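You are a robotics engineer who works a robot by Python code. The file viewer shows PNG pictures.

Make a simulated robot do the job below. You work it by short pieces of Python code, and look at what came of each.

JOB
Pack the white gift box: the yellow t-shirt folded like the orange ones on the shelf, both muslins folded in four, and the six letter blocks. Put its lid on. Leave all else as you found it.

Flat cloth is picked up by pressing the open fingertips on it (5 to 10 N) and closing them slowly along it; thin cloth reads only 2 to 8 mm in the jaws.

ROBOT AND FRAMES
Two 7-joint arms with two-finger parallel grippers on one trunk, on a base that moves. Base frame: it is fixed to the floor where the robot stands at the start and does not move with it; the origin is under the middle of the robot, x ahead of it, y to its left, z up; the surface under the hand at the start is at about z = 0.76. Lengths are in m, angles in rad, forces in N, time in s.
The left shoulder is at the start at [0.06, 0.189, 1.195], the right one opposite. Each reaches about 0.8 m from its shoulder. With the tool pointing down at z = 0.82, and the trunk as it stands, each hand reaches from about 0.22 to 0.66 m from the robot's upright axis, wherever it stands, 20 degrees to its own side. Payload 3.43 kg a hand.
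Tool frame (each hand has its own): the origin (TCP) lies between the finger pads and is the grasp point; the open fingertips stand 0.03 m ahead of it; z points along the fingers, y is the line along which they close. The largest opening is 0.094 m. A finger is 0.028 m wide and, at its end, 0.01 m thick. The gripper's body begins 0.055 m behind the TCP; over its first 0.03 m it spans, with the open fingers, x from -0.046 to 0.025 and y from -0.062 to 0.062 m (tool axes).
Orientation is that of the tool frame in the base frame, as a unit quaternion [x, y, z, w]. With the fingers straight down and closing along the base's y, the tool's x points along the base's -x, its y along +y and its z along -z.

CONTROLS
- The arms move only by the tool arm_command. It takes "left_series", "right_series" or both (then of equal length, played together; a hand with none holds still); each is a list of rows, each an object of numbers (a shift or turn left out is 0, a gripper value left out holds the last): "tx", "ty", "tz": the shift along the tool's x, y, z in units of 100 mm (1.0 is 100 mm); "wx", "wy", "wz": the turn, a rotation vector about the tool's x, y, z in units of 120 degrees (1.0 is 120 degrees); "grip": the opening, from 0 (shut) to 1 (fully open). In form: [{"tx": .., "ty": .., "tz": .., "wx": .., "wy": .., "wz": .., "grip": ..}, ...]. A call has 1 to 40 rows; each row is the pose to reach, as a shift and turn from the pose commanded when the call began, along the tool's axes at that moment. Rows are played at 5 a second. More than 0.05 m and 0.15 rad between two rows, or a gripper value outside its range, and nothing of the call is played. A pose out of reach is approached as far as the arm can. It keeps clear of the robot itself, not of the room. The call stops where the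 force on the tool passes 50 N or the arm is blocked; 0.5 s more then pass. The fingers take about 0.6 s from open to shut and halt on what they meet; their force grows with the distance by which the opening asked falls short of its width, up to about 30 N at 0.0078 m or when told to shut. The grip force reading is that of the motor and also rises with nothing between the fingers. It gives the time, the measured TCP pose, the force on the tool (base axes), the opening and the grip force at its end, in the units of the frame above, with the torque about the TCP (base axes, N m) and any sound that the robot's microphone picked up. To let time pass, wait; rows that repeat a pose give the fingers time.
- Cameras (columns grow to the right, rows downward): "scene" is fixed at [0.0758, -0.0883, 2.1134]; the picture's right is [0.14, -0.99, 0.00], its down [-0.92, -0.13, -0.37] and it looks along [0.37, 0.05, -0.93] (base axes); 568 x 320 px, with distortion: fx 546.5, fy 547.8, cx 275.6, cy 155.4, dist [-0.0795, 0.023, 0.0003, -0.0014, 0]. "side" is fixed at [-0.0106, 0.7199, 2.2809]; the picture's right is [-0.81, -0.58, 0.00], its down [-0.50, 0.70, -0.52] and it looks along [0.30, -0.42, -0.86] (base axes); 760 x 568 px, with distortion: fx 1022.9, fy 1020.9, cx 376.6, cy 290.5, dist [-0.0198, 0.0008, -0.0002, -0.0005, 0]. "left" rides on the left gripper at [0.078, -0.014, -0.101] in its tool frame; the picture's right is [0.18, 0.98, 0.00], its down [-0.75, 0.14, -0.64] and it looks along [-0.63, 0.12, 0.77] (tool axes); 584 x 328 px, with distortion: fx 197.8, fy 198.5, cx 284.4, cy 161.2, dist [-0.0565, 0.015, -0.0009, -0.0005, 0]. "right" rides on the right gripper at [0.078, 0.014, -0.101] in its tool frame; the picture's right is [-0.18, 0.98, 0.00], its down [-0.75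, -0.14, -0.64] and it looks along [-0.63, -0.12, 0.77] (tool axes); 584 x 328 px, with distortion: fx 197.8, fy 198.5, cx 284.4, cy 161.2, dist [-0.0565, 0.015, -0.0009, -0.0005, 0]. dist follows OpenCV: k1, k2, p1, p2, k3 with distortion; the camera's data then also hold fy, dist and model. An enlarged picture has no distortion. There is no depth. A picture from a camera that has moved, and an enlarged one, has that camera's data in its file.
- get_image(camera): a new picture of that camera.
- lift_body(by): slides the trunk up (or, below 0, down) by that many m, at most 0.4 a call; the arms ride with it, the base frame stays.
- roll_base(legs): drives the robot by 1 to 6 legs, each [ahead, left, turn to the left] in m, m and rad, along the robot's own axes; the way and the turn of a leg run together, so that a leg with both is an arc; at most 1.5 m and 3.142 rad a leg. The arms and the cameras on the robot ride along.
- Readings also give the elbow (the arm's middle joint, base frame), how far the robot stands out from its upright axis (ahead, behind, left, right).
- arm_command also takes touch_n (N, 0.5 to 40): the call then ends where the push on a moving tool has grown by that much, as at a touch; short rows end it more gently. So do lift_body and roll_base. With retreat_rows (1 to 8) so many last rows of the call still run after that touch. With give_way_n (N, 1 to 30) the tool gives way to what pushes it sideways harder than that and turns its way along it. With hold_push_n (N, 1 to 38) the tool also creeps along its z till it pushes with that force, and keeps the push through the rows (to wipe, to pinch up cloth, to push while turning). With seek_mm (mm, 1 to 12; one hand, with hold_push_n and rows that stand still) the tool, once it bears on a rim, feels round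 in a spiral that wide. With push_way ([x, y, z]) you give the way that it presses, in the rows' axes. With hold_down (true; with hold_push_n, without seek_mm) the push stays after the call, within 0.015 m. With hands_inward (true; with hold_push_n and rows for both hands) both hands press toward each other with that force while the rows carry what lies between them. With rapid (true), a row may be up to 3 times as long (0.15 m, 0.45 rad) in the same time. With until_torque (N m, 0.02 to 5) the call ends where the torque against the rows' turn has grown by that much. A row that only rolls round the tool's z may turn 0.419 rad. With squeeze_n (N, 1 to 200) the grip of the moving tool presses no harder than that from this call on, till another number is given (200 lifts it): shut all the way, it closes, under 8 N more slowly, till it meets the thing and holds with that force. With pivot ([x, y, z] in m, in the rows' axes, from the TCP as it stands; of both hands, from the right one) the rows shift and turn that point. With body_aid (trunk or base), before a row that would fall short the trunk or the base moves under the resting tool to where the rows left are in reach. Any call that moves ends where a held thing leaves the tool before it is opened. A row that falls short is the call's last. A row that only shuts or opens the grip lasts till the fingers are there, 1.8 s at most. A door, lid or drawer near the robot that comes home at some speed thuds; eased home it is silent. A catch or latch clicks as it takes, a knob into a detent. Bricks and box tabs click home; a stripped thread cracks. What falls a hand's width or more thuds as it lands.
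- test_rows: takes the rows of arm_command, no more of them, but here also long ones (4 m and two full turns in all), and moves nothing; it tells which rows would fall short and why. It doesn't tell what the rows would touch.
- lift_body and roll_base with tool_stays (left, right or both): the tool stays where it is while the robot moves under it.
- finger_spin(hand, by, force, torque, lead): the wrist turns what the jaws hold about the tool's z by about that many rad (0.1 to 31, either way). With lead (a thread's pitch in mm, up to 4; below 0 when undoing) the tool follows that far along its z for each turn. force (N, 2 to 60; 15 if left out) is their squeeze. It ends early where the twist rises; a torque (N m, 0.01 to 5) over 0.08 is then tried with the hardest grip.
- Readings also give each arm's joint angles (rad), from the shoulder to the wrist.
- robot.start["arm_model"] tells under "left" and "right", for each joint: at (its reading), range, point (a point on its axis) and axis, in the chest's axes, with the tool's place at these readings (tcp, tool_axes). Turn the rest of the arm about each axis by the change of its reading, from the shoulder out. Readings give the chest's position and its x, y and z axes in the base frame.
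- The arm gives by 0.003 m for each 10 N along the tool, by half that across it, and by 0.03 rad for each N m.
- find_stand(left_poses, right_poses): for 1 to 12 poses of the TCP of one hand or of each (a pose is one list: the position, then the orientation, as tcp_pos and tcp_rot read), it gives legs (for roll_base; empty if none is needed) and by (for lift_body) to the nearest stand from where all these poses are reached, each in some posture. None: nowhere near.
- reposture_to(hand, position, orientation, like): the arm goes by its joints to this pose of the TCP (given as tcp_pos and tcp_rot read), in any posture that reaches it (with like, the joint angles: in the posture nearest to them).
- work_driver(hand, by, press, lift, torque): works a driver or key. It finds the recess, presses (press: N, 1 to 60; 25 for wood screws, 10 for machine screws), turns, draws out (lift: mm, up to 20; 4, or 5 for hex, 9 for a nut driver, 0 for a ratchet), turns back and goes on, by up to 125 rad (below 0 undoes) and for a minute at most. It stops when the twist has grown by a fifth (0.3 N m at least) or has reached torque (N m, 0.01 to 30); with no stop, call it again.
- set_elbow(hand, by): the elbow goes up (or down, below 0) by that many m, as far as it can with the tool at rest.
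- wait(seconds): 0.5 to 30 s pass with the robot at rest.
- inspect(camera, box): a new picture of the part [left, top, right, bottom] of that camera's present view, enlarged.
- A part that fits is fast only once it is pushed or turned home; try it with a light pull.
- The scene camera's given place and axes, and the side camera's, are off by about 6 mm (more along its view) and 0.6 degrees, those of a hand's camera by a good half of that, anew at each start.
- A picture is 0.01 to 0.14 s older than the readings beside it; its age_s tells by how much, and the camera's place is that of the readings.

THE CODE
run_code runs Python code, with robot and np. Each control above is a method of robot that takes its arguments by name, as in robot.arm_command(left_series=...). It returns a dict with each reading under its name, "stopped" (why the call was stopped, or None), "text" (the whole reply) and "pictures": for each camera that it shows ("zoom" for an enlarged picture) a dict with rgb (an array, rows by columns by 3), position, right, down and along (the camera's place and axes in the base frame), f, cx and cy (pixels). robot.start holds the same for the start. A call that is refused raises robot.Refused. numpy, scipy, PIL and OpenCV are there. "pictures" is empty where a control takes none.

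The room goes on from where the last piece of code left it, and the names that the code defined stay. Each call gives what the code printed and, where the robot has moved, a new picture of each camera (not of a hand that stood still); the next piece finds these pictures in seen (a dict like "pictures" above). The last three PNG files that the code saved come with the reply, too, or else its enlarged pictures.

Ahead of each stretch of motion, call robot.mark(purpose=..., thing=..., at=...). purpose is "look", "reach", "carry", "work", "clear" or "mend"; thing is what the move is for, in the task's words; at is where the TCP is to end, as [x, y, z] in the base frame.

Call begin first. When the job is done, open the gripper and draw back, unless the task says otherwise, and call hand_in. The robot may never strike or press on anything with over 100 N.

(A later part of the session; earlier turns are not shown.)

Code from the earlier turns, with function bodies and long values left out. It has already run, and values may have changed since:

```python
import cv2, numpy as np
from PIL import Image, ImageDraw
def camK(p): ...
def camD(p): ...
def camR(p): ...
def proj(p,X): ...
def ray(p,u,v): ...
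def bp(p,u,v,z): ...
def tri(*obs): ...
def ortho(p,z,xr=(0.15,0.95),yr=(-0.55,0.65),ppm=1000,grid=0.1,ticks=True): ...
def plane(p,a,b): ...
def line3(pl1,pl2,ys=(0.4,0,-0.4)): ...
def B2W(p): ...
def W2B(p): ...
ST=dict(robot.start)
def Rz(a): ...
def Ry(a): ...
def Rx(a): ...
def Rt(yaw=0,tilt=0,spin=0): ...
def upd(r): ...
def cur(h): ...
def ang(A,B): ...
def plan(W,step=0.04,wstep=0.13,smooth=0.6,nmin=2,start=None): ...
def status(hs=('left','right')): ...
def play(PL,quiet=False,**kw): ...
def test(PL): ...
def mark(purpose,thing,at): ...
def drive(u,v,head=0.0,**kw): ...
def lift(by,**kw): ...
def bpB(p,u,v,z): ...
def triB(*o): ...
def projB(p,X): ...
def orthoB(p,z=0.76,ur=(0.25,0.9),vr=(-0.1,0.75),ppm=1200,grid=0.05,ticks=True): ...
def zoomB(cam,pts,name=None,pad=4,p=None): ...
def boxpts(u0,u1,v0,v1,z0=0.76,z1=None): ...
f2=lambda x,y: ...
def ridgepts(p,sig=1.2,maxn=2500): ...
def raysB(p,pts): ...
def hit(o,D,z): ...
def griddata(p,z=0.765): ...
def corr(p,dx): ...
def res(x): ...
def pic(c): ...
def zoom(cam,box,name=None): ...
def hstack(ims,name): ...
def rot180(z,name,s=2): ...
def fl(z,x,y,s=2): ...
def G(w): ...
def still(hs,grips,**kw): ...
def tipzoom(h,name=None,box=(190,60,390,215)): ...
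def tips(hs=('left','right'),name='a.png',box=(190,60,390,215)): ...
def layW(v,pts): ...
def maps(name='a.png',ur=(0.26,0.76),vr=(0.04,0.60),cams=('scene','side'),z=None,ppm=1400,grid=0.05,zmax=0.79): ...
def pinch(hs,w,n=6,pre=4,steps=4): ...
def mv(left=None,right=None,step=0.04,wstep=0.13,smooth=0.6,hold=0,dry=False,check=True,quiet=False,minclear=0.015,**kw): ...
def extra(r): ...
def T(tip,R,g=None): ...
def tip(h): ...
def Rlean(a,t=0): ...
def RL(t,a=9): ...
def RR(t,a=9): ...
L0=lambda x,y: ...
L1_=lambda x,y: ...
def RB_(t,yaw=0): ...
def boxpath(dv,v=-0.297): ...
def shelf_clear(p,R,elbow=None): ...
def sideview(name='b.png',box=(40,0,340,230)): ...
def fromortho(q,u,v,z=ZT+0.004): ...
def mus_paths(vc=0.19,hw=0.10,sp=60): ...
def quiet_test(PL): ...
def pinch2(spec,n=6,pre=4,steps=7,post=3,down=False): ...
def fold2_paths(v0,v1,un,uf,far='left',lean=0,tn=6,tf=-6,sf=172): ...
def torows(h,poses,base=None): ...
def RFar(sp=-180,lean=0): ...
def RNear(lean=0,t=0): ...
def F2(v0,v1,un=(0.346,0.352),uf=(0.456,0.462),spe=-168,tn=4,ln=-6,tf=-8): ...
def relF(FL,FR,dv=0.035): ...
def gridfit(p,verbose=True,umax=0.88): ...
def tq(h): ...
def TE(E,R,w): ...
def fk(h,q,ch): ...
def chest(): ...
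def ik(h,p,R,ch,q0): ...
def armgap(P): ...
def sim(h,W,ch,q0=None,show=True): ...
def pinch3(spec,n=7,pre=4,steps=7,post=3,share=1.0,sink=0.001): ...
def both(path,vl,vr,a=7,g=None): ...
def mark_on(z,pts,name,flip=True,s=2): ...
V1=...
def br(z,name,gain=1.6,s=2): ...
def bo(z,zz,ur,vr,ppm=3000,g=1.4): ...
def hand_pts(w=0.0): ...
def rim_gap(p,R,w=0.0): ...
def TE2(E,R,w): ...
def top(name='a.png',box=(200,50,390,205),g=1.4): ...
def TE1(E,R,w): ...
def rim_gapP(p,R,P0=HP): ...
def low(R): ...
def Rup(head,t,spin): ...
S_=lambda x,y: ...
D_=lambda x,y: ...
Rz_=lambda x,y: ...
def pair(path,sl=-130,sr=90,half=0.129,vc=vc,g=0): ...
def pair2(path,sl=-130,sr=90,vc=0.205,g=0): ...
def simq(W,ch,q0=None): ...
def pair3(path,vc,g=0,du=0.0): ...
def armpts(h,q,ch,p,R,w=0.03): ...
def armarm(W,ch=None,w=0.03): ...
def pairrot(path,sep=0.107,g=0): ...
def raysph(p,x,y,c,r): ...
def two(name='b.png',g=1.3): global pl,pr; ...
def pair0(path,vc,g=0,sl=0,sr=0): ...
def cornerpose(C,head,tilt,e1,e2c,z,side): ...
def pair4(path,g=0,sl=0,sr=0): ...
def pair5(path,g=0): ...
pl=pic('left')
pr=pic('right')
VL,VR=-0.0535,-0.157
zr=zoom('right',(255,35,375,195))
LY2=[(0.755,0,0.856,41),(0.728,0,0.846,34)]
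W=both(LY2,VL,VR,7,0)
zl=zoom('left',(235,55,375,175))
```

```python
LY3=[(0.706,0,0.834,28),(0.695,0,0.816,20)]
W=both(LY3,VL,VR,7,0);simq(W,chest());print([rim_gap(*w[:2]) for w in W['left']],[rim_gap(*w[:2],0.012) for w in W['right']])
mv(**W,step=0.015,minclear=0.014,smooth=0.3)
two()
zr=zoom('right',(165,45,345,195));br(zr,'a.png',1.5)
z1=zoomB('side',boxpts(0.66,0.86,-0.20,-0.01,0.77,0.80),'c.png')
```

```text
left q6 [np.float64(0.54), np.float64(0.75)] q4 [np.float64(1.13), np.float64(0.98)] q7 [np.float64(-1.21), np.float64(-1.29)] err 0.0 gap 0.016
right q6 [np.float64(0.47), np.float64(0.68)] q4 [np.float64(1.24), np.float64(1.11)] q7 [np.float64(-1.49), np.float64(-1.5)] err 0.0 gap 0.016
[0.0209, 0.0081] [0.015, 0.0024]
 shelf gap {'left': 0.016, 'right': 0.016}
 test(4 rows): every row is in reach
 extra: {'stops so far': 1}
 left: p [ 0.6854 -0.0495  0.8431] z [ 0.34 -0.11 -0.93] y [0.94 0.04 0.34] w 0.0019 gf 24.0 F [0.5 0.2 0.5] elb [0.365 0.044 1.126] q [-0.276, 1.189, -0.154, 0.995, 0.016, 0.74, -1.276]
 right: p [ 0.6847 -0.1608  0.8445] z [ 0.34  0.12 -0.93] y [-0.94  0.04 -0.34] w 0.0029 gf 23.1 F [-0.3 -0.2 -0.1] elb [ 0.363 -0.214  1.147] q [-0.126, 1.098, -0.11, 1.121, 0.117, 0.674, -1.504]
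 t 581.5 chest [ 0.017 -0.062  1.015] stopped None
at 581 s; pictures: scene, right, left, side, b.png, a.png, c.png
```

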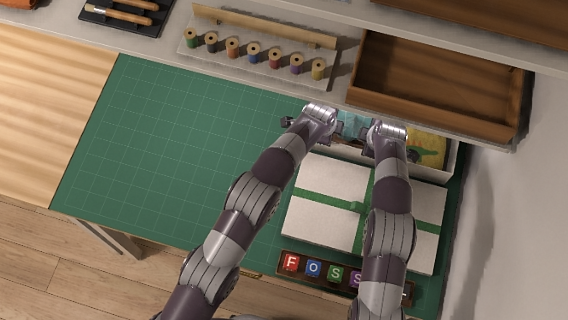

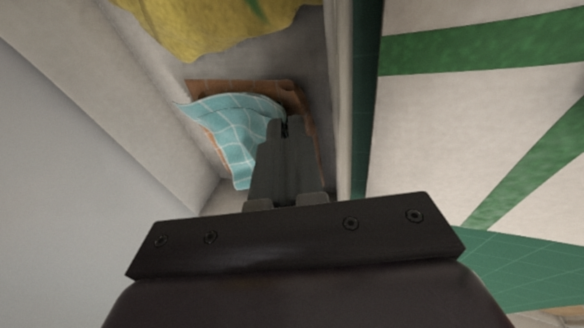

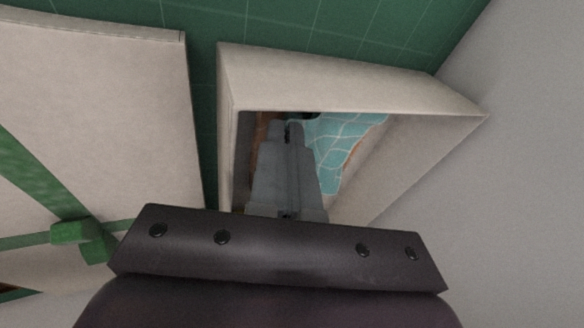

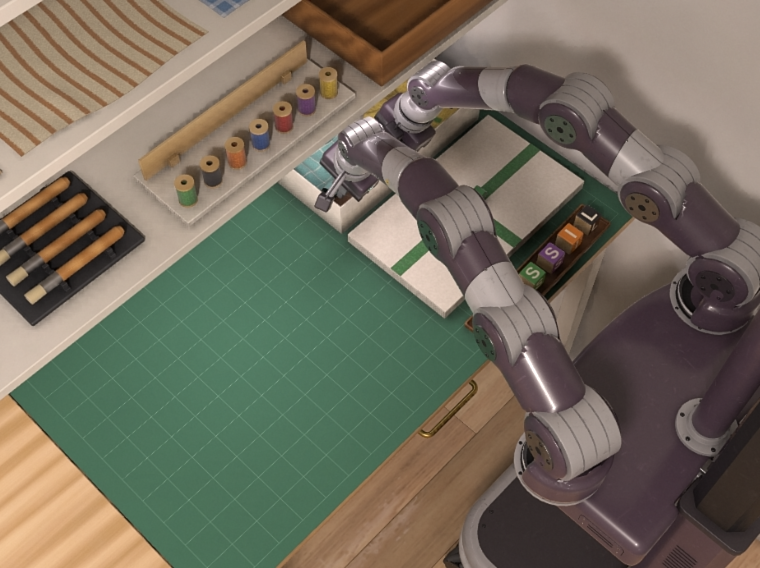

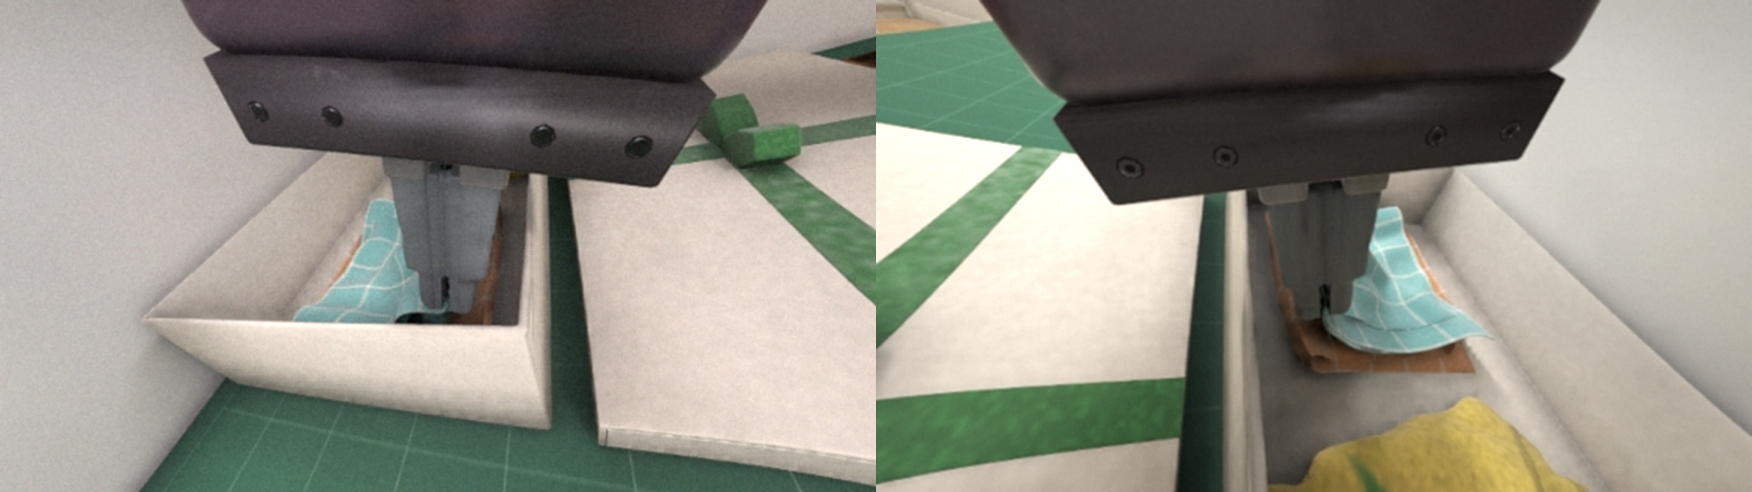

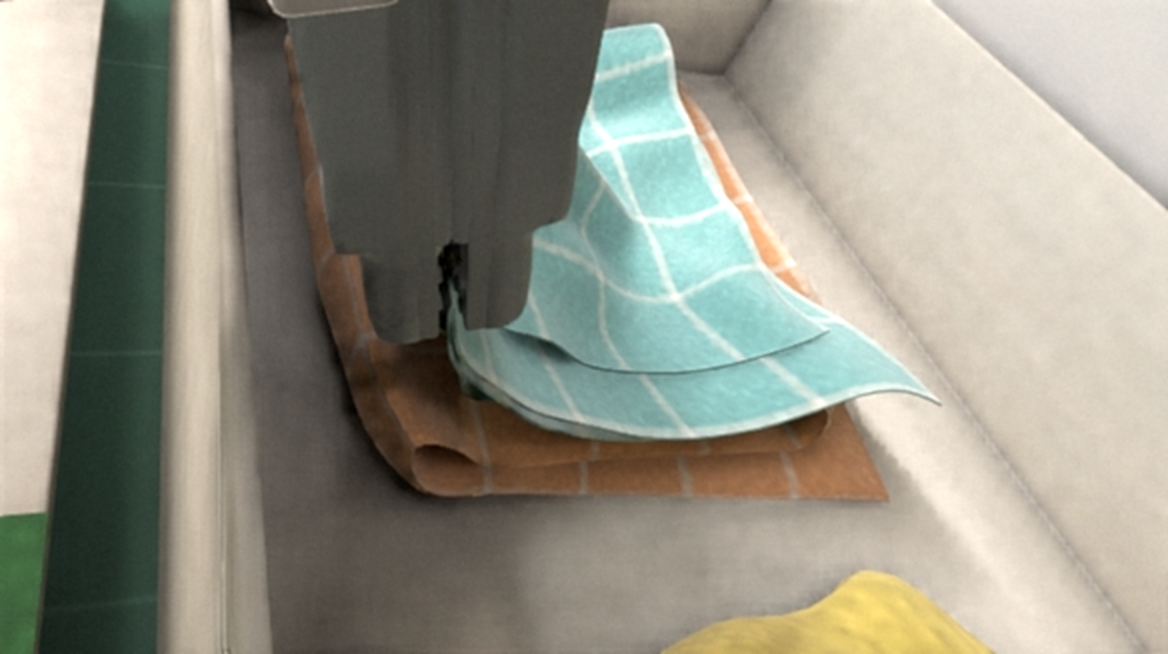

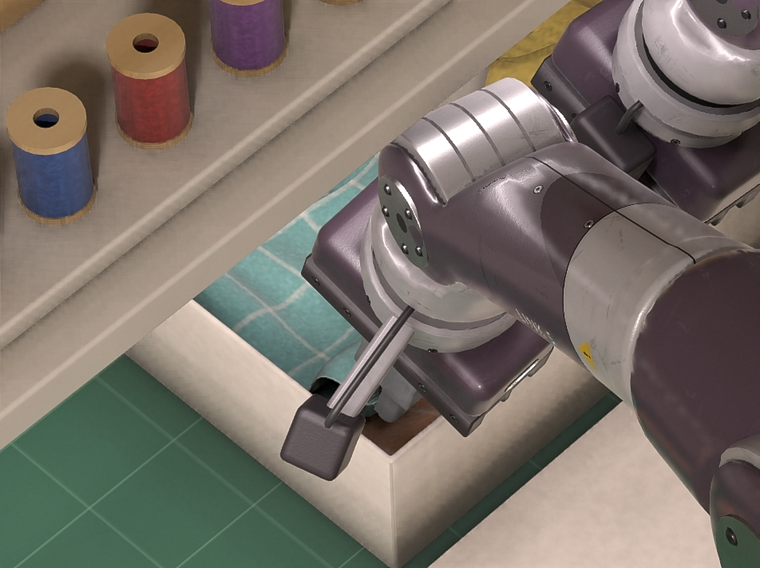

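```python
REL=[(0.70,0,0.817,21,G(0.013)),(0.699,0,0.832,27,G(0.013)),(0.694,0,0.85,33,G(0.014)),(0.676,0,0.878,40,G(0.016))]
W=both(REL,VL,VR,7,0);simq(W,chest())
first={h:[(cur(h)[0]*0.3+W[h][0][0]*0.7,W[h][0][1],G(0.013)),W[h][0]] for h in W}
PL2=plan({h:W[h][1:] for h in W},0.016,0.13,0.3,start={h:W[h][0] for h in W})
PL={h:first[h]+PL2[h] for h in W}
print({h:round(min(shelf_clear(p,R) for p,R,g in PL[h]),3) for h in PL},{h:min(rim_gap(p,R,0.014) for p,R,g in PL[h]) for h in PL})
mark('clear','teal muslin',(0.657,-0.105,0.90))
if test(PL): play(PL)
two()
zr=zoom('right',(215,25,365,175));br(zr,'a.png',1.4)
z1=zoomB('side',boxpts(0.66,0.86,-0.20,-0.01,0.77,0.80));z2=zoomB('scene',boxpts(0.66,0.86,-0.20,-0.01,0.77,0.80))
hstack([Image.fromarray(z1['rgb']),Image.fromarray(z2['rgb']).resize((852,480))],'c.png')
```

```text
left q6 [np.float64(0.73), np.float64(0.54), np.float64(0.36), np.float64(0.21)] q4 [np.float64(0.97), np.float64(1.15), np.float64(1.3), np.float64(1.35)] q7 [np.float64(-1.28), np.float64(-1.22), np.float64(-1.07), np.float64(-0.59)] err 0.0 gap 0.016
right q6 [np.float64(0.66), np.float64(0.47), np.float64(0.29), np.float64(0.08)] q4 [np.float64(1.1), np.float64(1.25), np.float64(1.4), np.float64(1.57)] q7 [np.float64(-1.5), np.float64(-1.49), np.float64(-1.47), np.float64(-1.24)] err 0.0 gap 0.015
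{'left': 0.016, 'right': 0.016} {'left': 0.0039, 'right': 0.0041}
 test(8 rows): every row is in reach
 extra: {'stops so far': 1}
 left: p [ 0.6569 -0.0508  0.9014] z [ 0.64 -0.1  -0.76] y [0.77 0.07 0.64] w 0.0158 gf 0.1 F [0.4 0.1 0.7] elb [0.311 0.045 1.213] q [-0.333, 0.761, 0.065, 1.471, -0.686, 0.183, -0.562]
 right: p [ 0.6573 -0.1597  0.9008] z [ 0.64  0.09 -0.76] y [-0.77  0.08 -0.64] w 0.0161 gf 0.2 F [-0.3 -0.5 -0.2] elb [ 0.311 -0.213  1.225] q [-0.162, 0.726, 0.037, 1.593, -0.133, 0.079, -1.239]
 t 583.4 chest [ 0.016 -0.062  1.015] stopped None
at 583 s; pictures: scene, right, left, side, b.png, a.png, c.png
```

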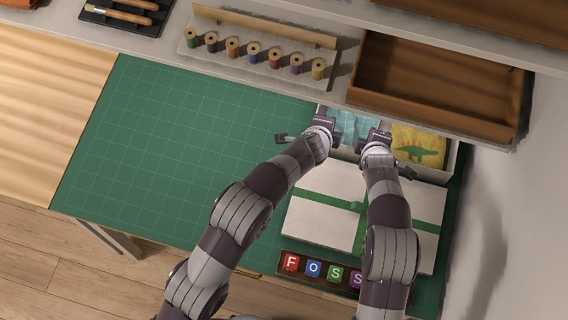

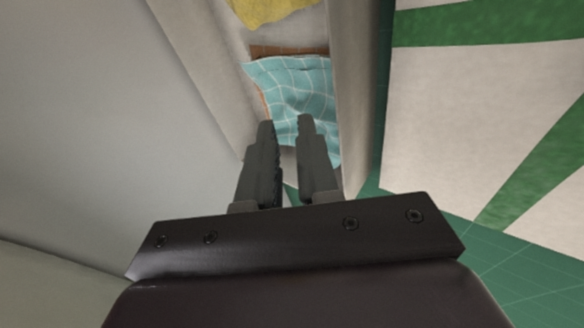

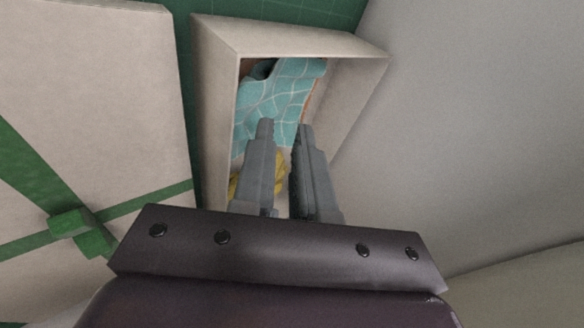

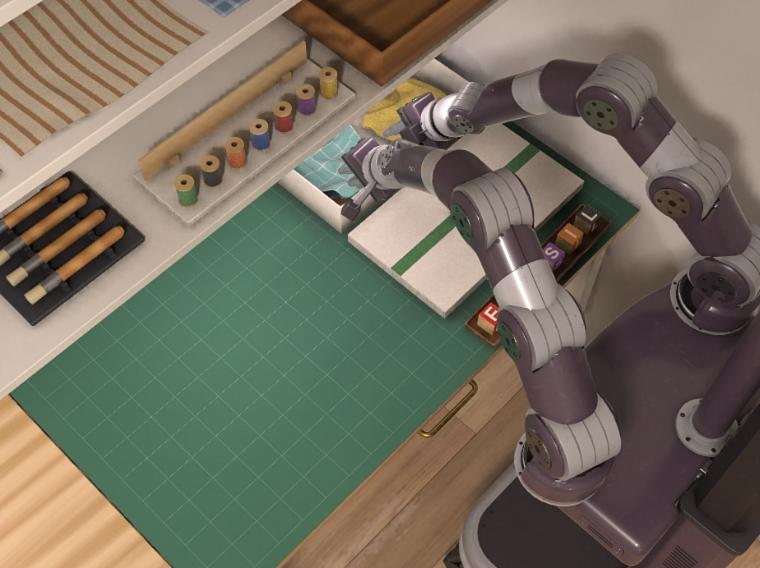

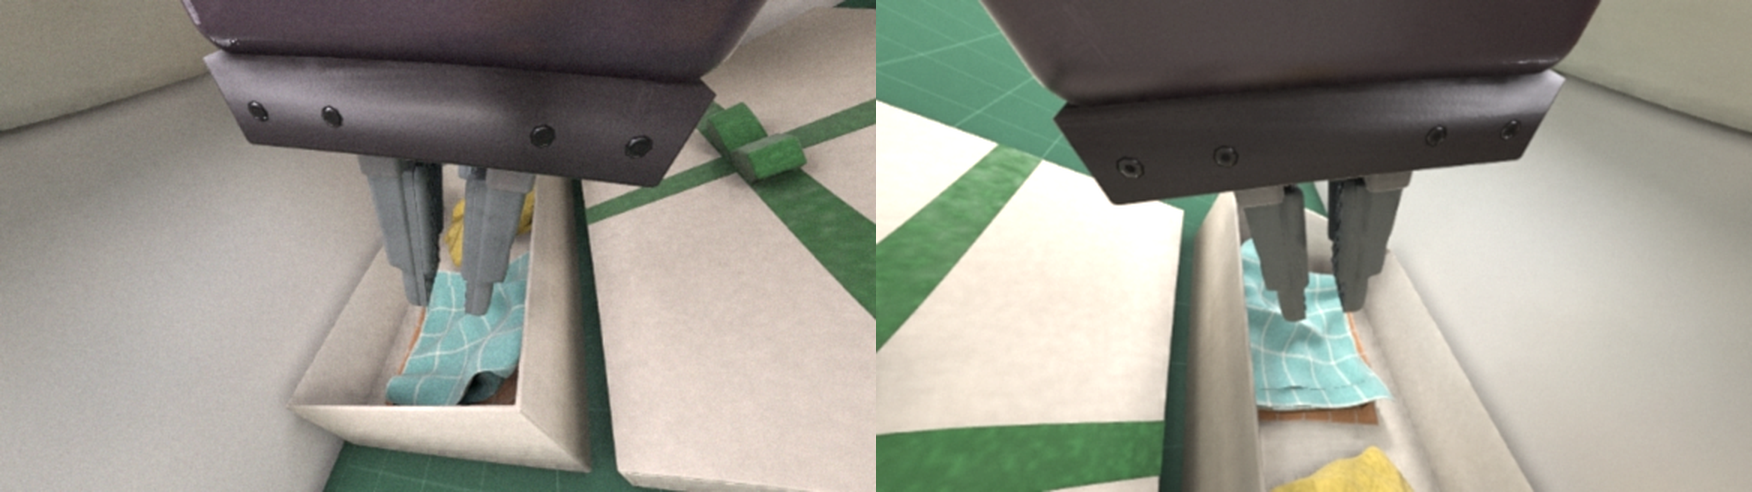

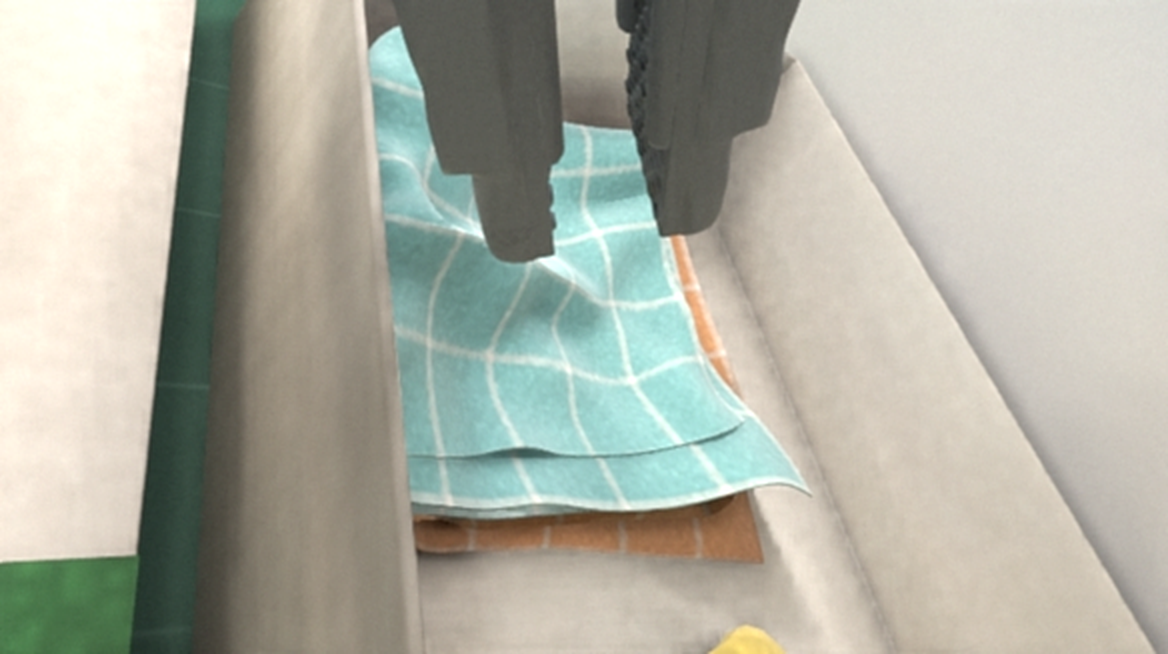

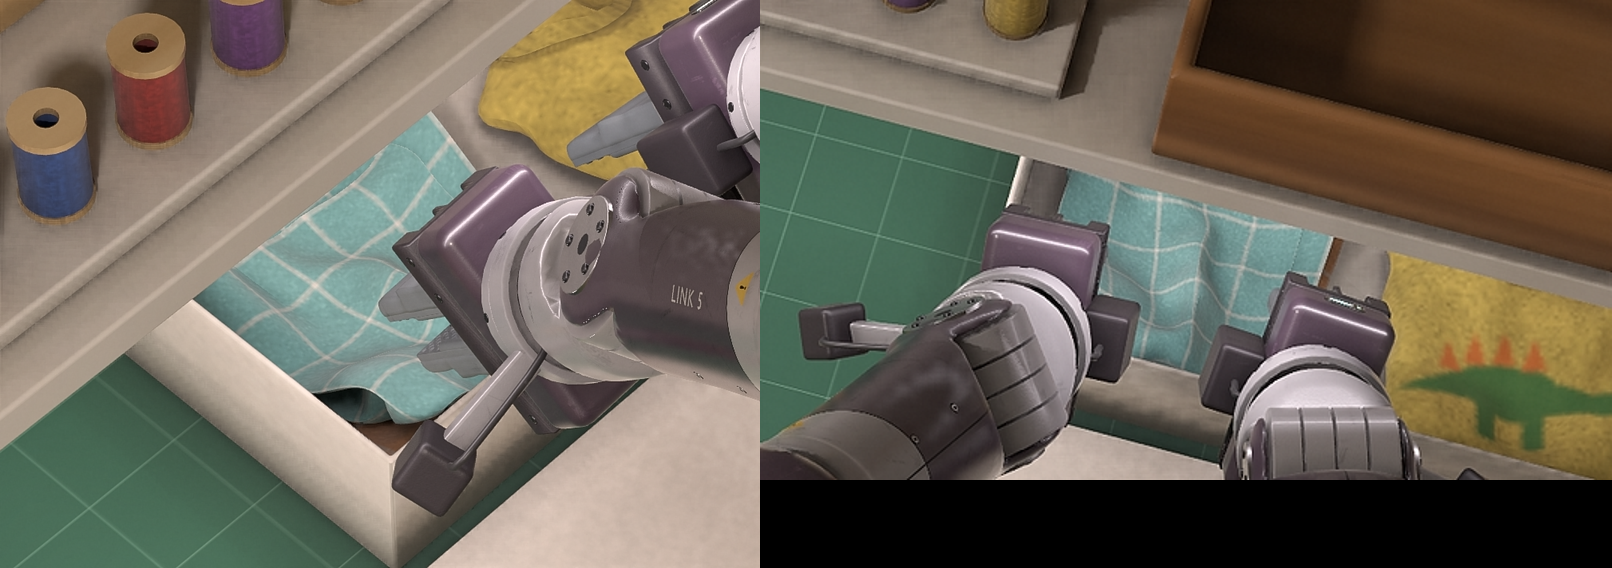

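```python
zl=zoom('left',(220,45,345,160));br(zl,'a.png',1.5)
z1=zoomB('scene',boxpts(0.29,0.38,-0.37,-0.0,0.765,0.80));z2=zoomB('side',boxpts(0.29,0.38,-0.37,-0.0,0.765,0.80))
print(V1.keys(),{k:(type(v),v['rgb'].shape if isinstance(v,dict) else None) for k,v in V1.items()})
hstack([Image.fromarray(np.clip(V1[k]['rgb'][::-1,::-1]*1.3,0,255).astype(np.uint8)) for k in('lb','rb')],'b.png')
im=[orthoB(z,0.80,(0.28,0.39),(-0.38,0.0),3500,0.02) for z in(z1,z2)]
o=Image.new('RGB',(im[0].width,im[0].height*2));o.paste(im[0],(0,0));o.paste(im[1],(0,im[0].height));o.save('c.png')
```

```text
dict_keys(['lb', 'lbox', 'rb', 'rbox', 'L', 'R']) {'lb': (<class 'dict'>, (327, 584, 3)), 'lbox': (<class 'dict'>, (327, 584, 3)), 'rb': (<class 'dict'>, (327, 584, 3)), 'rbox': (<class 'dict'>, (327, 584, 3)), 'L': (<class 'dict'>, (328, 584, 3)), 'R': (<class 'dict'>, (328, 584, 3))}
at 583 s; pictures: a.png, b.png, c.png
```

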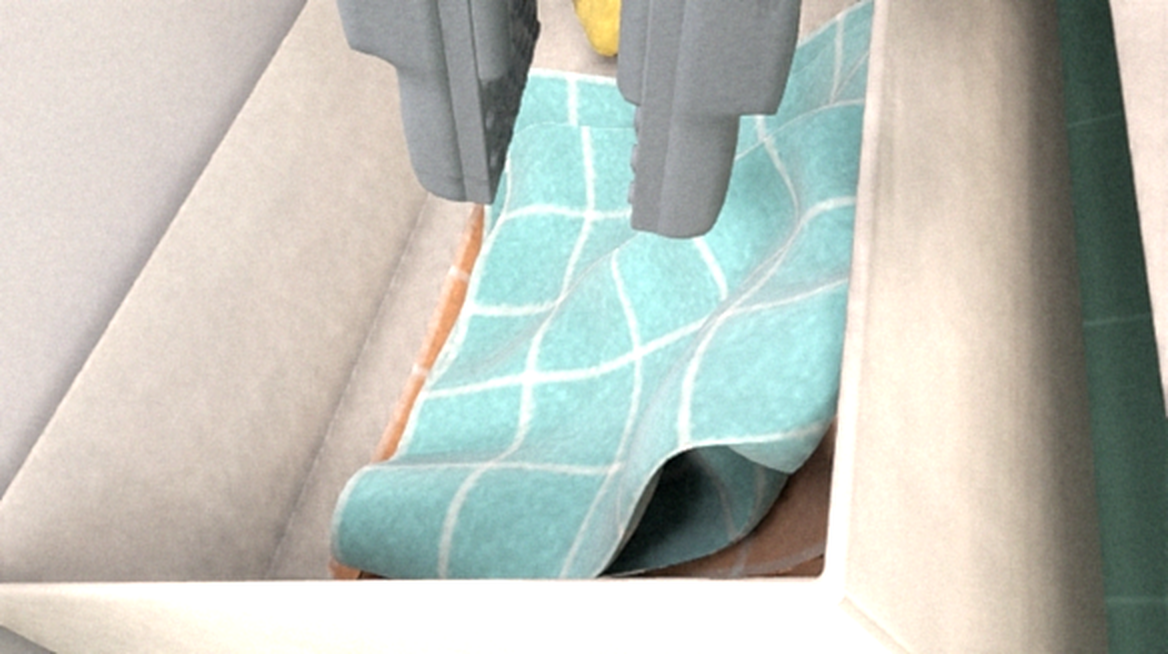

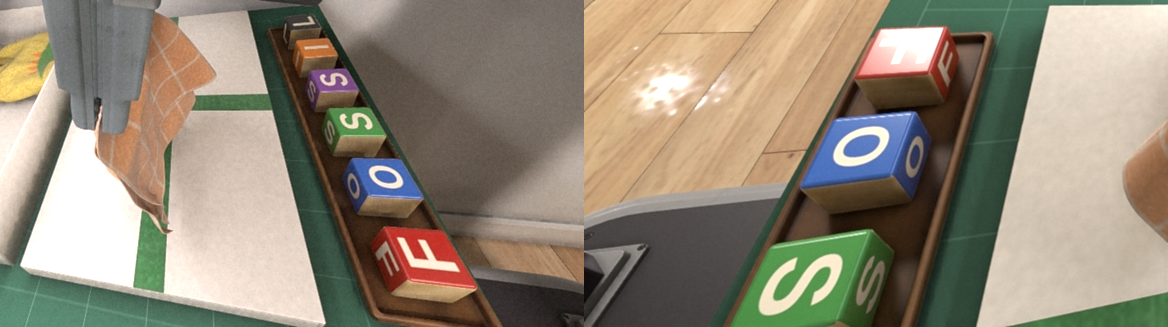

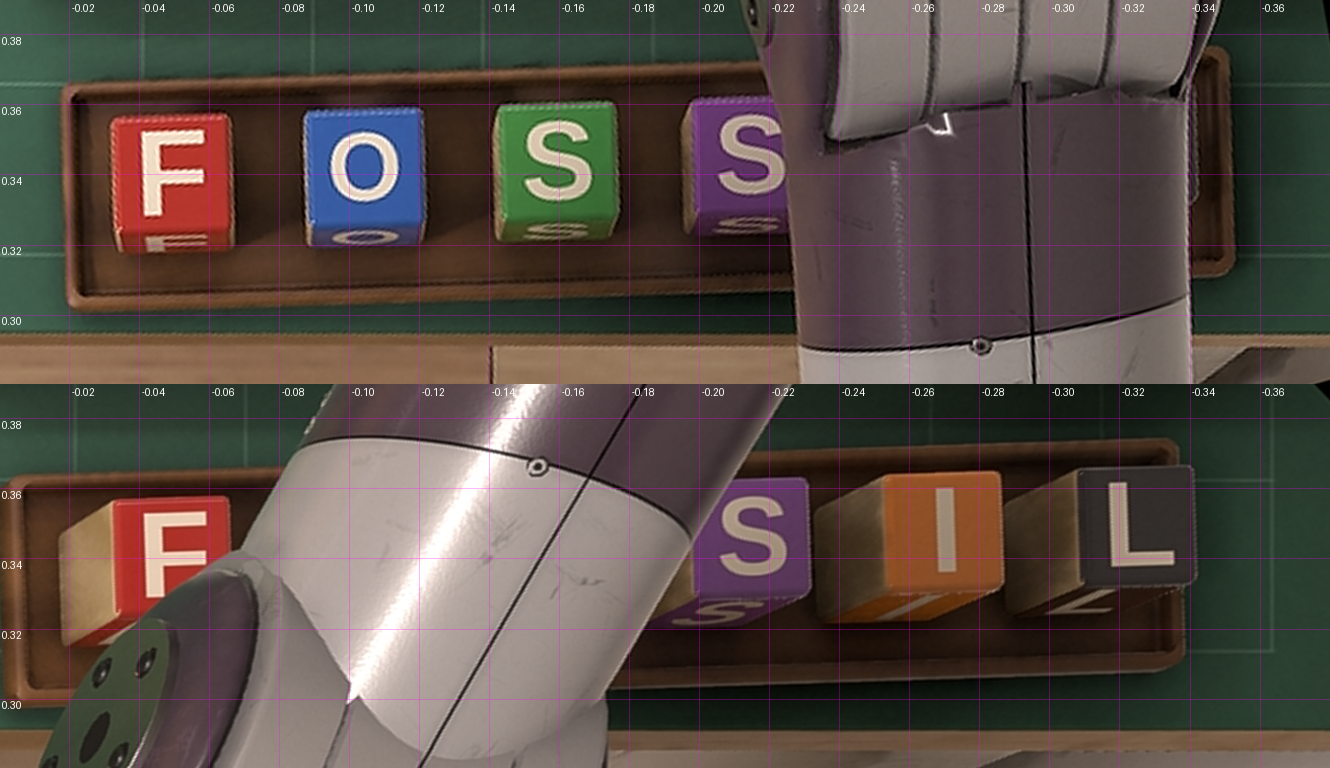

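```python
zr=zoom('right',(215,25,365,175))
for n,(x,y) in dict(top=(745,422),second=(810,492),tophem=(430,457),hem2=(440,503),peach_low=(762,562)).items(): print(n,bpB(*fl(zr,x,y),0.783 if n!='peach_low' else 0.769).round(3))
for n,(x,y) in dict(farleft=(338,545),tunnel=(690,447),nearleft=(795,470),farmid=(440,365),tophem=(512,127),hem2=(532,70)).items(): print(n,[bpB(*fl(zl,x,y),z).round(3) for z in(0.785,0.80)])
z3=zoom('right',(232,42,282,92));br(z3,'a.png',1.4)
pl=pic('left');pr=pic('right')
hstack([bo(zl,0.785,(0.65,0.88),(-0.21,-0.0),3000,1.3),bo(zr,0.785,(0.65,0.88),(-0.21,-0.0),3000,1.3)],'b.png')
```

```text
top [ 0.82  -0.146  0.783]
second [ 0.84  -0.169  0.783]
tophem [ 0.697 -0.16   0.783]
hem2 [ 0.698 -0.171  0.783]
peach_low [ 0.821 -0.184  0.769]
farleft [array([ 0.828, -0.045,  0.785]), array([ 0.807, -0.038,  0.8  ])]
tunnel [array([ 0.726, -0.063,  0.785]), array([ 0.714, -0.054,  0.8  ])]
nearleft [array([ 0.701, -0.056,  0.785]), array([ 0.691, -0.048,  0.8  ])]
farmid [array([ 0.814, -0.092,  0.785]), array([ 0.794, -0.081,  0.8  ])]
tophem [array([ 0.823, -0.179,  0.785]), array([ 0.802, -0.16 ,  0.8  ])]
hem2 [array([ 0.824, -0.205,  0.785]), array([ 0.803, -0.184,  0.8  ])]
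at 583 s; pictures: a.png, b.png
```

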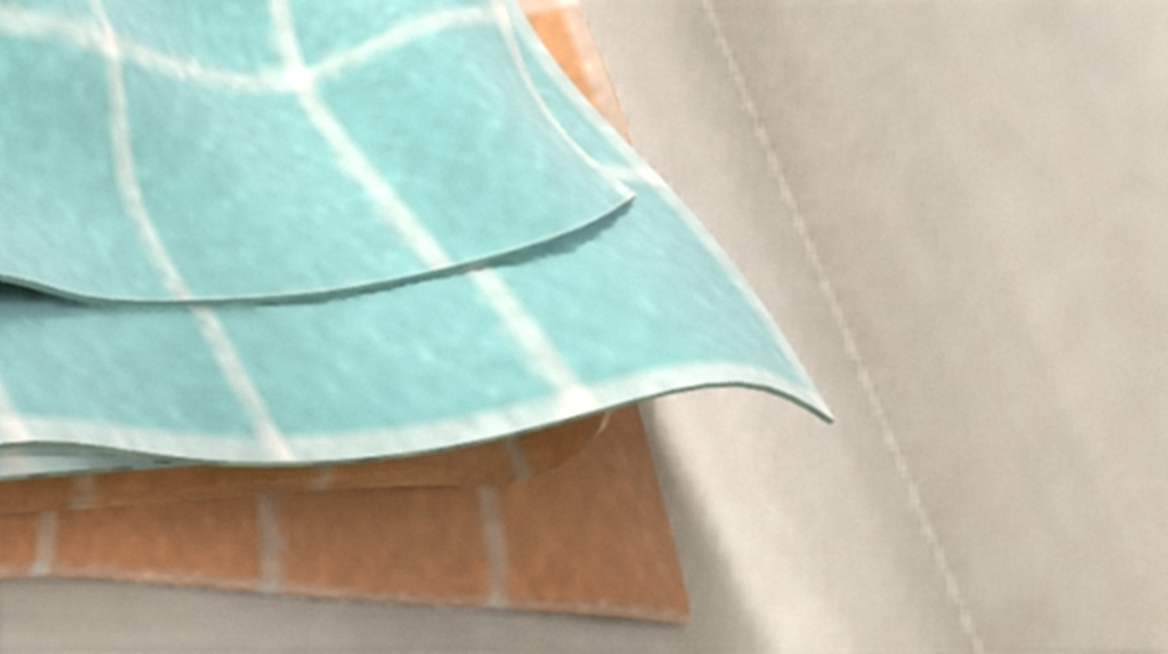

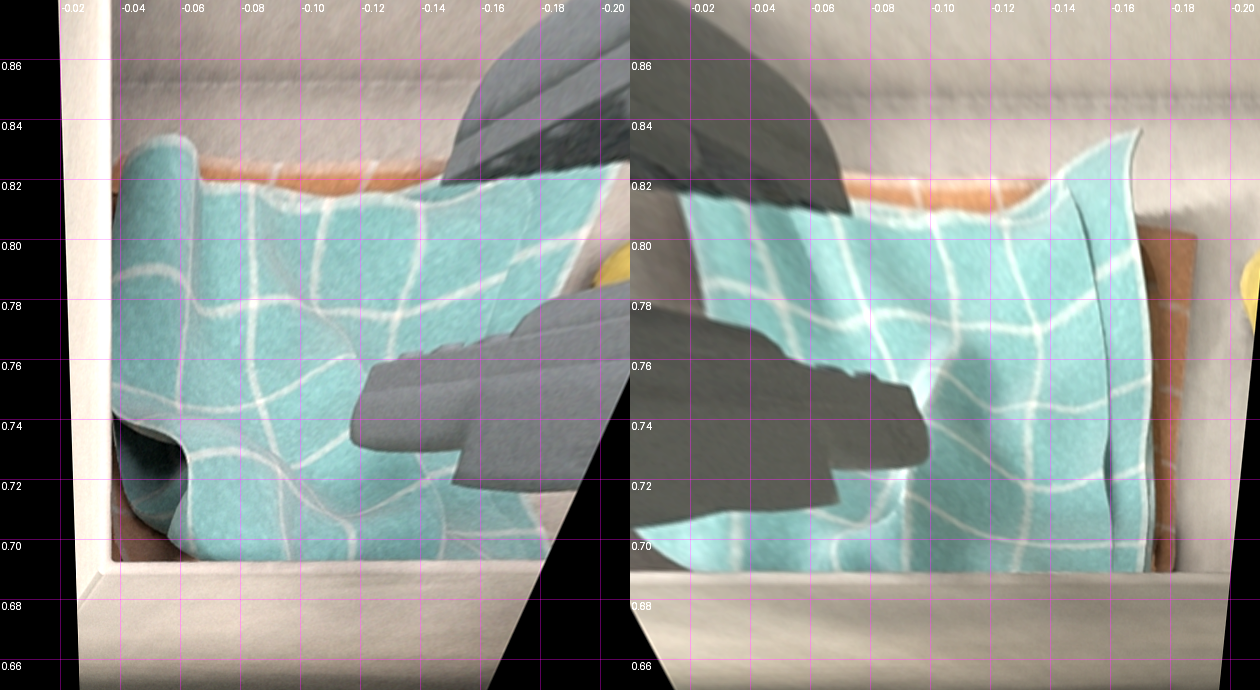

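```python
BL=[np.array([0.3405+0.0018*i,-0.0495-0.055*i,0.784]) for i in range(6)]
ch=chest();print(ch)
for h,sp in(('left',0),('right',0),('left',-180),('right',180)):
    print('==',h,sp)
    for u,t in((0.705,20),(0.715,23),(0.75,29),(0.76,32),(0.78,36)):
        out=[]
        for v in(-0.07,-0.16):
            w_=T((u,v,0.799),Rt(0,t,sp));w2_=T((u-0.015,v,0.865),Rt(0,t+14,sp))
            q0=np.array(ST[h+'_joint angles']);q0[4]=0;q0[5]=0.5;q0[6]=np.radians(sp)*(1 if h=='left' else -1)*0.9 if False else (np.radians(sp)*0.85*(1 if h=='left' else -1))
            o=sim(h,[w_,w2_],ch,q0,show=False)
            out.append('v%.2f rim %.3f shelf %.3f q6 %.2f q7 %.2f err %.3f | up rim %.3f shelf %.3f q6 %.2f'%(v,rim_gap(*w_[:2],0.04),min(o[0][3:]),o[0][0][5],o[0][0][6],o[0][1],rim_gap(*w2_[:2],0.04),min(o[1][3:]),o[1][0][5]))
        print(u,t,*out,sep='\n    ')
```

```text
(np.float64(0.01627841973662194), np.float64(-0.06193725091476338), np.float64(1.0153999999999999), np.float64(-0.18682280749677807))
== left 0
0.705
    20
    v-0.07 rim 0.014 shelf 0.028 q6 0.93 q7 0.41 err 0.000 | up rim 0.024 shelf 0.033 q6 0.49
    v-0.16 rim 0.014 shelf 0.029 q6 0.94 q7 0.56 err 0.020 | up rim 0.024 shelf 0.033 q6 0.70
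0.715
    23
    v-0.07 rim 0.020 shelf 0.032 q6 0.86 q7 0.43 err 0.000 | up rim 0.030 shelf 0.037 q6 0.44
    v-0.16 rim 0.021 shelf 0.034 q6 0.94 q7 0.57 err 0.018 | up rim 0.032 shelf 0.037 q6 0.65
0.75
    29
    v-0.07 rim 0.016 shelf 0.043 q6 0.94 q7 0.42 err 0.001 | up rim 0.030 shelf 0.037 q6 0.43
    v-0.16 rim 0.022 shelf 0.044 q6 0.92 q7 0.57 err 0.027 | up rim 0.056 shelf 0.028 q6 0.94
0.76
    32
    v-0.07 rim 0.013 shelf 0.049 q6 0.89 q7 0.43 err 0.000 | up rim 0.030 shelf 0.028 q6 0.94
    v-0.16 rim 0.013 shelf 0.051 q6 0.87 q7 0.60 err 0.027 | up rim 0.056 shelf 0.038 q6 0.94
0.78
    36
    v-0.07 rim 0.002 shelf 0.059 q6 0.80 q7 0.46 err 0.005 | up rim 0.029 shelf 0.029 q6 0.91
    v-0.16 rim 0.002 shelf 0.060 q6 0.79 q7 0.63 err 0.032 | up rim 0.036 shelf 0.046 q6 0.89
== right 0
0.705
    20
    v-0.07 rim 0.014 shelf 0.027 q6 0.89 q7 0.39 err 0.000 | up rim 0.024 shelf 0.033 q6 0.46
    v-0.16 rim 0.014 shelf 0.025 q6 0.73 q7 0.22 err 0.000 | up rim 0.024 shelf 0.033 q6 0.33
0.715
    23
    v-0.07 rim 0.020 shelf 0.031 q6 0.82 q7 0.41 err 0.000 | up rim 0.030 shelf 0.037 q6 0.41
    v-0.16 rim 0.021 shelf 0.029 q6 0.67 q7 0.23 err 0.000 | up rim 0.032 shelf 0.037 q6 0.27
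0.75
    29
    v-0.07 rim 0.016 shelf 0.041 q6 0.84 q7 0.41 err 0.000 | up rim 0.030 shelf 0.037 q6 0.38
    v-0.16 rim 0.022 shelf 0.033 q6 0.62 q7 0.25 err 0.000 | up rim 0.056 shelf 0.037 q6 0.23
0.76
    32
    v-0.07 rim 0.013 shelf 0.046 q6 0.78 q7 0.43 err 0.000 | up rim 0.030 shelf 0.042 q6 0.37
    v-0.16 rim 0.013 shelf 0.039 q6 0.56 q7 0.27 err 0.000 | up rim 0.056 shelf 0.042 q6 0.21
0.78
    36
    v-0.07 rim 0.002 shelf 0.058 q6 0.80 q7 0.43 err 0.003 | up rim 0.029 shelf 0.028 q6 0.91
    v-0.16 rim 0.002 shelf 0.046 q6 0.52 q7 0.29 err 0.000 | up rim 0.036 shelf 0.046 q6 0.22
== left -180
0.705
    20
    v-0.07 rim 0.014 shelf 0.028 q6 0.93 q7 -2.73 err 0.000 | up rim 0.024 shelf 0.033 q6 0.49
    v-0.16 rim 0.014 shelf 0.029 q6 0.94 q7 -2.58 err 0.020 | up rim 0.024 shelf 0.033 q6 0.70
0.715
    23
    v-0.07 rim 0.018 shelf 0.032 q6 0.86 q7 -2.71 err 0.000 | up rim 0.030 shelf 0.037 q6 0.44
    v-0.16 rim 0.018 shelf 0.034 q6 0.94 q7 -2.57 err 0.018 | up rim 0.032 shelf 0.037 q6 0.65
0.75
    29
    v-0.07 rim 0.012 shelf 0.043 q6 0.94 q7 -2.73 err 0.001 | up rim 0.030 shelf 0.037 q6 0.43
    v-0.16 rim 0.012 shelf 0.044 q6 0.92 q7 -2.57 err 0.027 | up rim 0.051 shelf 0.028 q6 0.94
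0.76
    32
    v-0.07 rim 0.015 shelf 0.049 q6 0.89 q7 -2.71 err 0.000 | up rim 0.030 shelf 0.028 q6 0.94
    v-0.16 rim 0.016 shelf 0.051 q6 0.87 q7 -2.54 err 0.027 | up rim 0.046 shelf 0.038 q6 0.94
0.78
    36
    v-0.07 rim 0.011 shelf 0.059 q6 0.80 q7 -2.68 err 0.005 | up rim 0.029 shelf 0.029 q6 0.91
    v-0.16 rim 0.026 shelf 0.060 q6 0.79 q7 -2.51 err 0.032 | up rim 0.041 shelf 0.046 q6 0.89
== right 180
0.705
    20
    v-0.07 rim 0.014 shelf 0.027 q6 0.89 q7 -2.75 err 0.000 | up rim 0.024 shelf 0.033 q6 0.46
    v-0.16 rim 0.014 shelf 0.025 q6 0.73 q7 -2.92 err 0.000 | up rim 0.024 shelf 0.033 q6 0.33
0.715
    23
    v-0.07 rim 0.018 shelf 0.032 q6 0.82 q7 -2.73 err 0.000 | up rim 0.030 shelf 0.037 q6 0.41
    v-0.16 rim 0.018 shelf 0.029 q6 0.67 q7 -2.91 err 0.000 | up rim 0.032 shelf 0.037 q6 0.27
0.75
    29
    v-0.07 rim 0.012 shelf 0.041 q6 0.84 q7 -2.73 err 0.000 | up rim 0.030 shelf 0.037 q6 0.38
    v-0.16 rim 0.012 shelf 0.033 q6 0.62 q7 -2.89 err 0.000 | up rim 0.051 shelf 0.037 q6 0.23
0.76
    32
    v-0.07 rim 0.015 shelf 0.046 q6 0.78 q7 -2.71 err 0.000 | up rim 0.030 shelf 0.042 q6 0.37
    v-0.16 rim 0.016 shelf 0.039 q6 0.55 q7 -2.87 err 0.000 | up rim 0.046 shelf 0.042 q6 0.21
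0.78
    36
    v-0.07 rim 0.011 shelf 0.058 q6 0.80 q7 -2.71 err 0.002 | up rim 0.029 shelf 0.028 q6 0.91
    v-0.16 rim 0.026 shelf 0.046 q6 0.52 q7 -2.85 err 0.000 | up rim 0.041 shelf 0.046 q6 0.22
at 583 s; pictures: none, as the robot has not moved
```

```python
PLACE=[(0.753,-0.068,30),(0.753,-0.114,30),(0.753,-0.160,30),(0.709,-0.068,22),(0.709,-0.114,22),(0.709,-0.160,22)]
for i in range(6):
    out=[]
    for t in(0,5,10,15):
        o=sim('right',[T(BL[i]+[0.002,0,0.06],Rt(2,t+4,0)),T(BL[i]+[0.002,0,-0.003],Rt(2,t,0))],ch,[-0.0,0.3,0.0,2.2,0,0.3,0.2],show=False)
        out.append('t%d q4 %.2f q5 %.2f q6 %.2f/%.2f'%(t,o[1][0][3],o[1][0][4],o[0][0][5],o[1][0][5]))
    print(i,' | '.join(out))
print(robot.start['arm_model']['right']['range'],robot.start['arm_model']['right']['slides'])
print({k:v for k,v in ST.items() if 'stand' in k or 'out' in k or 'trunk' in k or 'lift' in k})
```

```text
0 t0 q4 2.12 q5 0.00 q6 0.48/0.37 | t5 q4 2.16 q5 -0.20 q6 0.39/0.26 | t10 q4 2.09 q5 -0.56 q6 0.33/0.21 | t15 q4 1.88 q5 -0.78 q6 0.35/0.25
1 t0 q4 2.22 q5 0.00 q6 0.42/0.30 | t5 q4 2.26 q5 -0.23 q6 0.32/0.18 | t10 q4 2.10 q5 -0.59 q6 0.27/0.16 | t15 q4 1.89 q5 -0.76 q6 0.30/0.20
2 t0 q4 2.29 q5 0.00 q6 0.37/0.25 | t5 q4 2.33 q5 -0.22 q6 0.26/0.12 | t10 q4 2.12 q5 -0.55 q6 0.20/0.11 | t15 q4 1.95 q5 -0.72 q6 0.21/0.14
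3 t0 q4 2.33 q5 -0.00 q6 0.35/0.22 | t5 q4 2.39 q5 -0.11 q6 0.23/0.08 | t10 q4 2.51 q5 0.24 q6 0.11/-0.08 | t15 q4 2.01 q5 -0.49 q6 0.11/0.07
4 t0 q4 2.33 q5 -0.00 q6 0.35/0.22 | t5 q4 2.38 q5 0.11 q6 0.23/0.08 | t10 q4 2.17 q5 0.36 q6 0.13/0.06 | t15 q4 2.00 q5 0.46 q6 0.12/0.07
5 t0 q4 2.29 q5 -0.00 q6 0.38/0.25 | t5 q4 2.32 q5 0.21 q6 0.26/0.13 | t10 q4 2.10 q5 0.50 q6 0.22/0.12 | t15 q4 1.95 q5 0.72 q6 0.21/0.14
[[-2.25147, 2.25147], [-0.31416, 2.70526], [-0.45379, 1.65806], [0.03491, 2.56563], [-2.86234, 2.86234], [-2.00713, 0.95993], [-3.00197, 3.00197]] [False, False, False, False, False, False, False]
{'trunk travel left (down, up)': [-0.588, 0.402], 'stands out': [0.68, 0.25, 0.27, 0.26], "left joints allow a turn about the tool's z of": [2.443, -3.84], "right joints allow a turn about the tool's z of": [4.189, -1.92], 'right hand out of reach, approached as far as the arm can': 'row 4 (row 4: joint 6 at its end (1 is at the shoulder); short by 0.0 m and 0.0 rad)'}
at 583 s; pictures: none, as the robot has not moved
```

```python
WO=0.043
PT=[15,15,14,3,3,4]   # pick tilts
def pickpose(i,dz=0.0,dt=0,g=None): 
    t=PT[i];return T(BL[i]+[0.001+0.00015*t-0.1*dz*np.tan(np.radians(t)),0,-0.003+dz],Rt(2,t+dt,0),g)
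L=[T((0.61,-0.005,0.90),Rt(0,28,-90),G(0.016)),T((0.53,0.10,0.915),Rt(0,17,-90)),T((0.50,0.15,0.915),Rt(0,13,-90)),T((0.50,0.15,0.915),Rt(0,13,-90))]
R_=[T((0.61,-0.15,0.89),Rt(0,28,75),G(0.02)),T((0.49,-0.115,0.872),Rt(0,18,45),G(0.032)),T((0.385,-0.07,0.85),Rt(1,16,15),G(WO)),pickpose(0,0.036,1,G(WO))]
W=dict(left=L,right=R_);simq(W,chest());print(armarm(W))
mark('reach','letter block F',BL[0]+[-0.004,0,0.026])
mv(**W,step=0.04,wstep=0.145)
zr=zoom('right',(190,50,390,190))
mark_on(zr,[BL[0]+[a*0.0165,b*0.0165,0.016] for a in(-1,1) for b in(-1,1)],'a.png')
```

```text
left q6 [np.float64(0.43), np.float64(0.56), np.float64(0.62), np.float64(0.62)] q4 [np.float64(1.62), np.float64(1.85), np.float64(1.91), np.float64(1.91)] q7 [np.float64(-1.0), np.float64(-1.47), np.float64(-1.65), np.float64(-1.65)] err 0.0 gap 0.045
right q6 [np.float64(0.38), np.float64(0.41), np.float64(0.34), np.float64(0.3)] q4 [np.float64(1.66), np.float64(1.93), np.float64(2.06), np.float64(1.97)] q7 [np.float64(-0.82), np.float64(-0.16), np.float64(0.8), np.float64(1.36)] err 0.0 gap 0.044
[(0.049, 'hand', 'hand'), (0.123, 'hand', 'hand'), (0.152, 'hand', 'hand'), (0.146, 'arm', 'arm')]
 shelf gap {'left': 0.043, 'right': 0.045}
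 test(13 rows): every row is in reach
 extra: {'stops so far': 1}
 left: p [0.4912 0.1503 0.9422] z [ 0.23 -0.   -0.97] y [0.97 0.   0.23] w 0.0158 gf 0.0 F [0.1 0.2 0.6] elb [0.22  0.136 1.301] q [0.065, 0.38, -0.026, 1.963, 0.026, 0.588, -1.649]
 right: p [ 0.3341 -0.0496  0.8449] z [ 0.28  0.01 -0.96] y [-0.04  1.   -0.  ] w 0.0439 gf 0.1 F [-0.2 -0.9  0. ] elb [ 0.177 -0.15   1.277] q [-0.778, 0.12, 0.548, 2.066, -0.784, 0.267, 1.48]
 t 586.6 chest [ 0.015 -0.061  1.016] stopped None
at 587 s; pictures: scene, right, left, side, a.png
```

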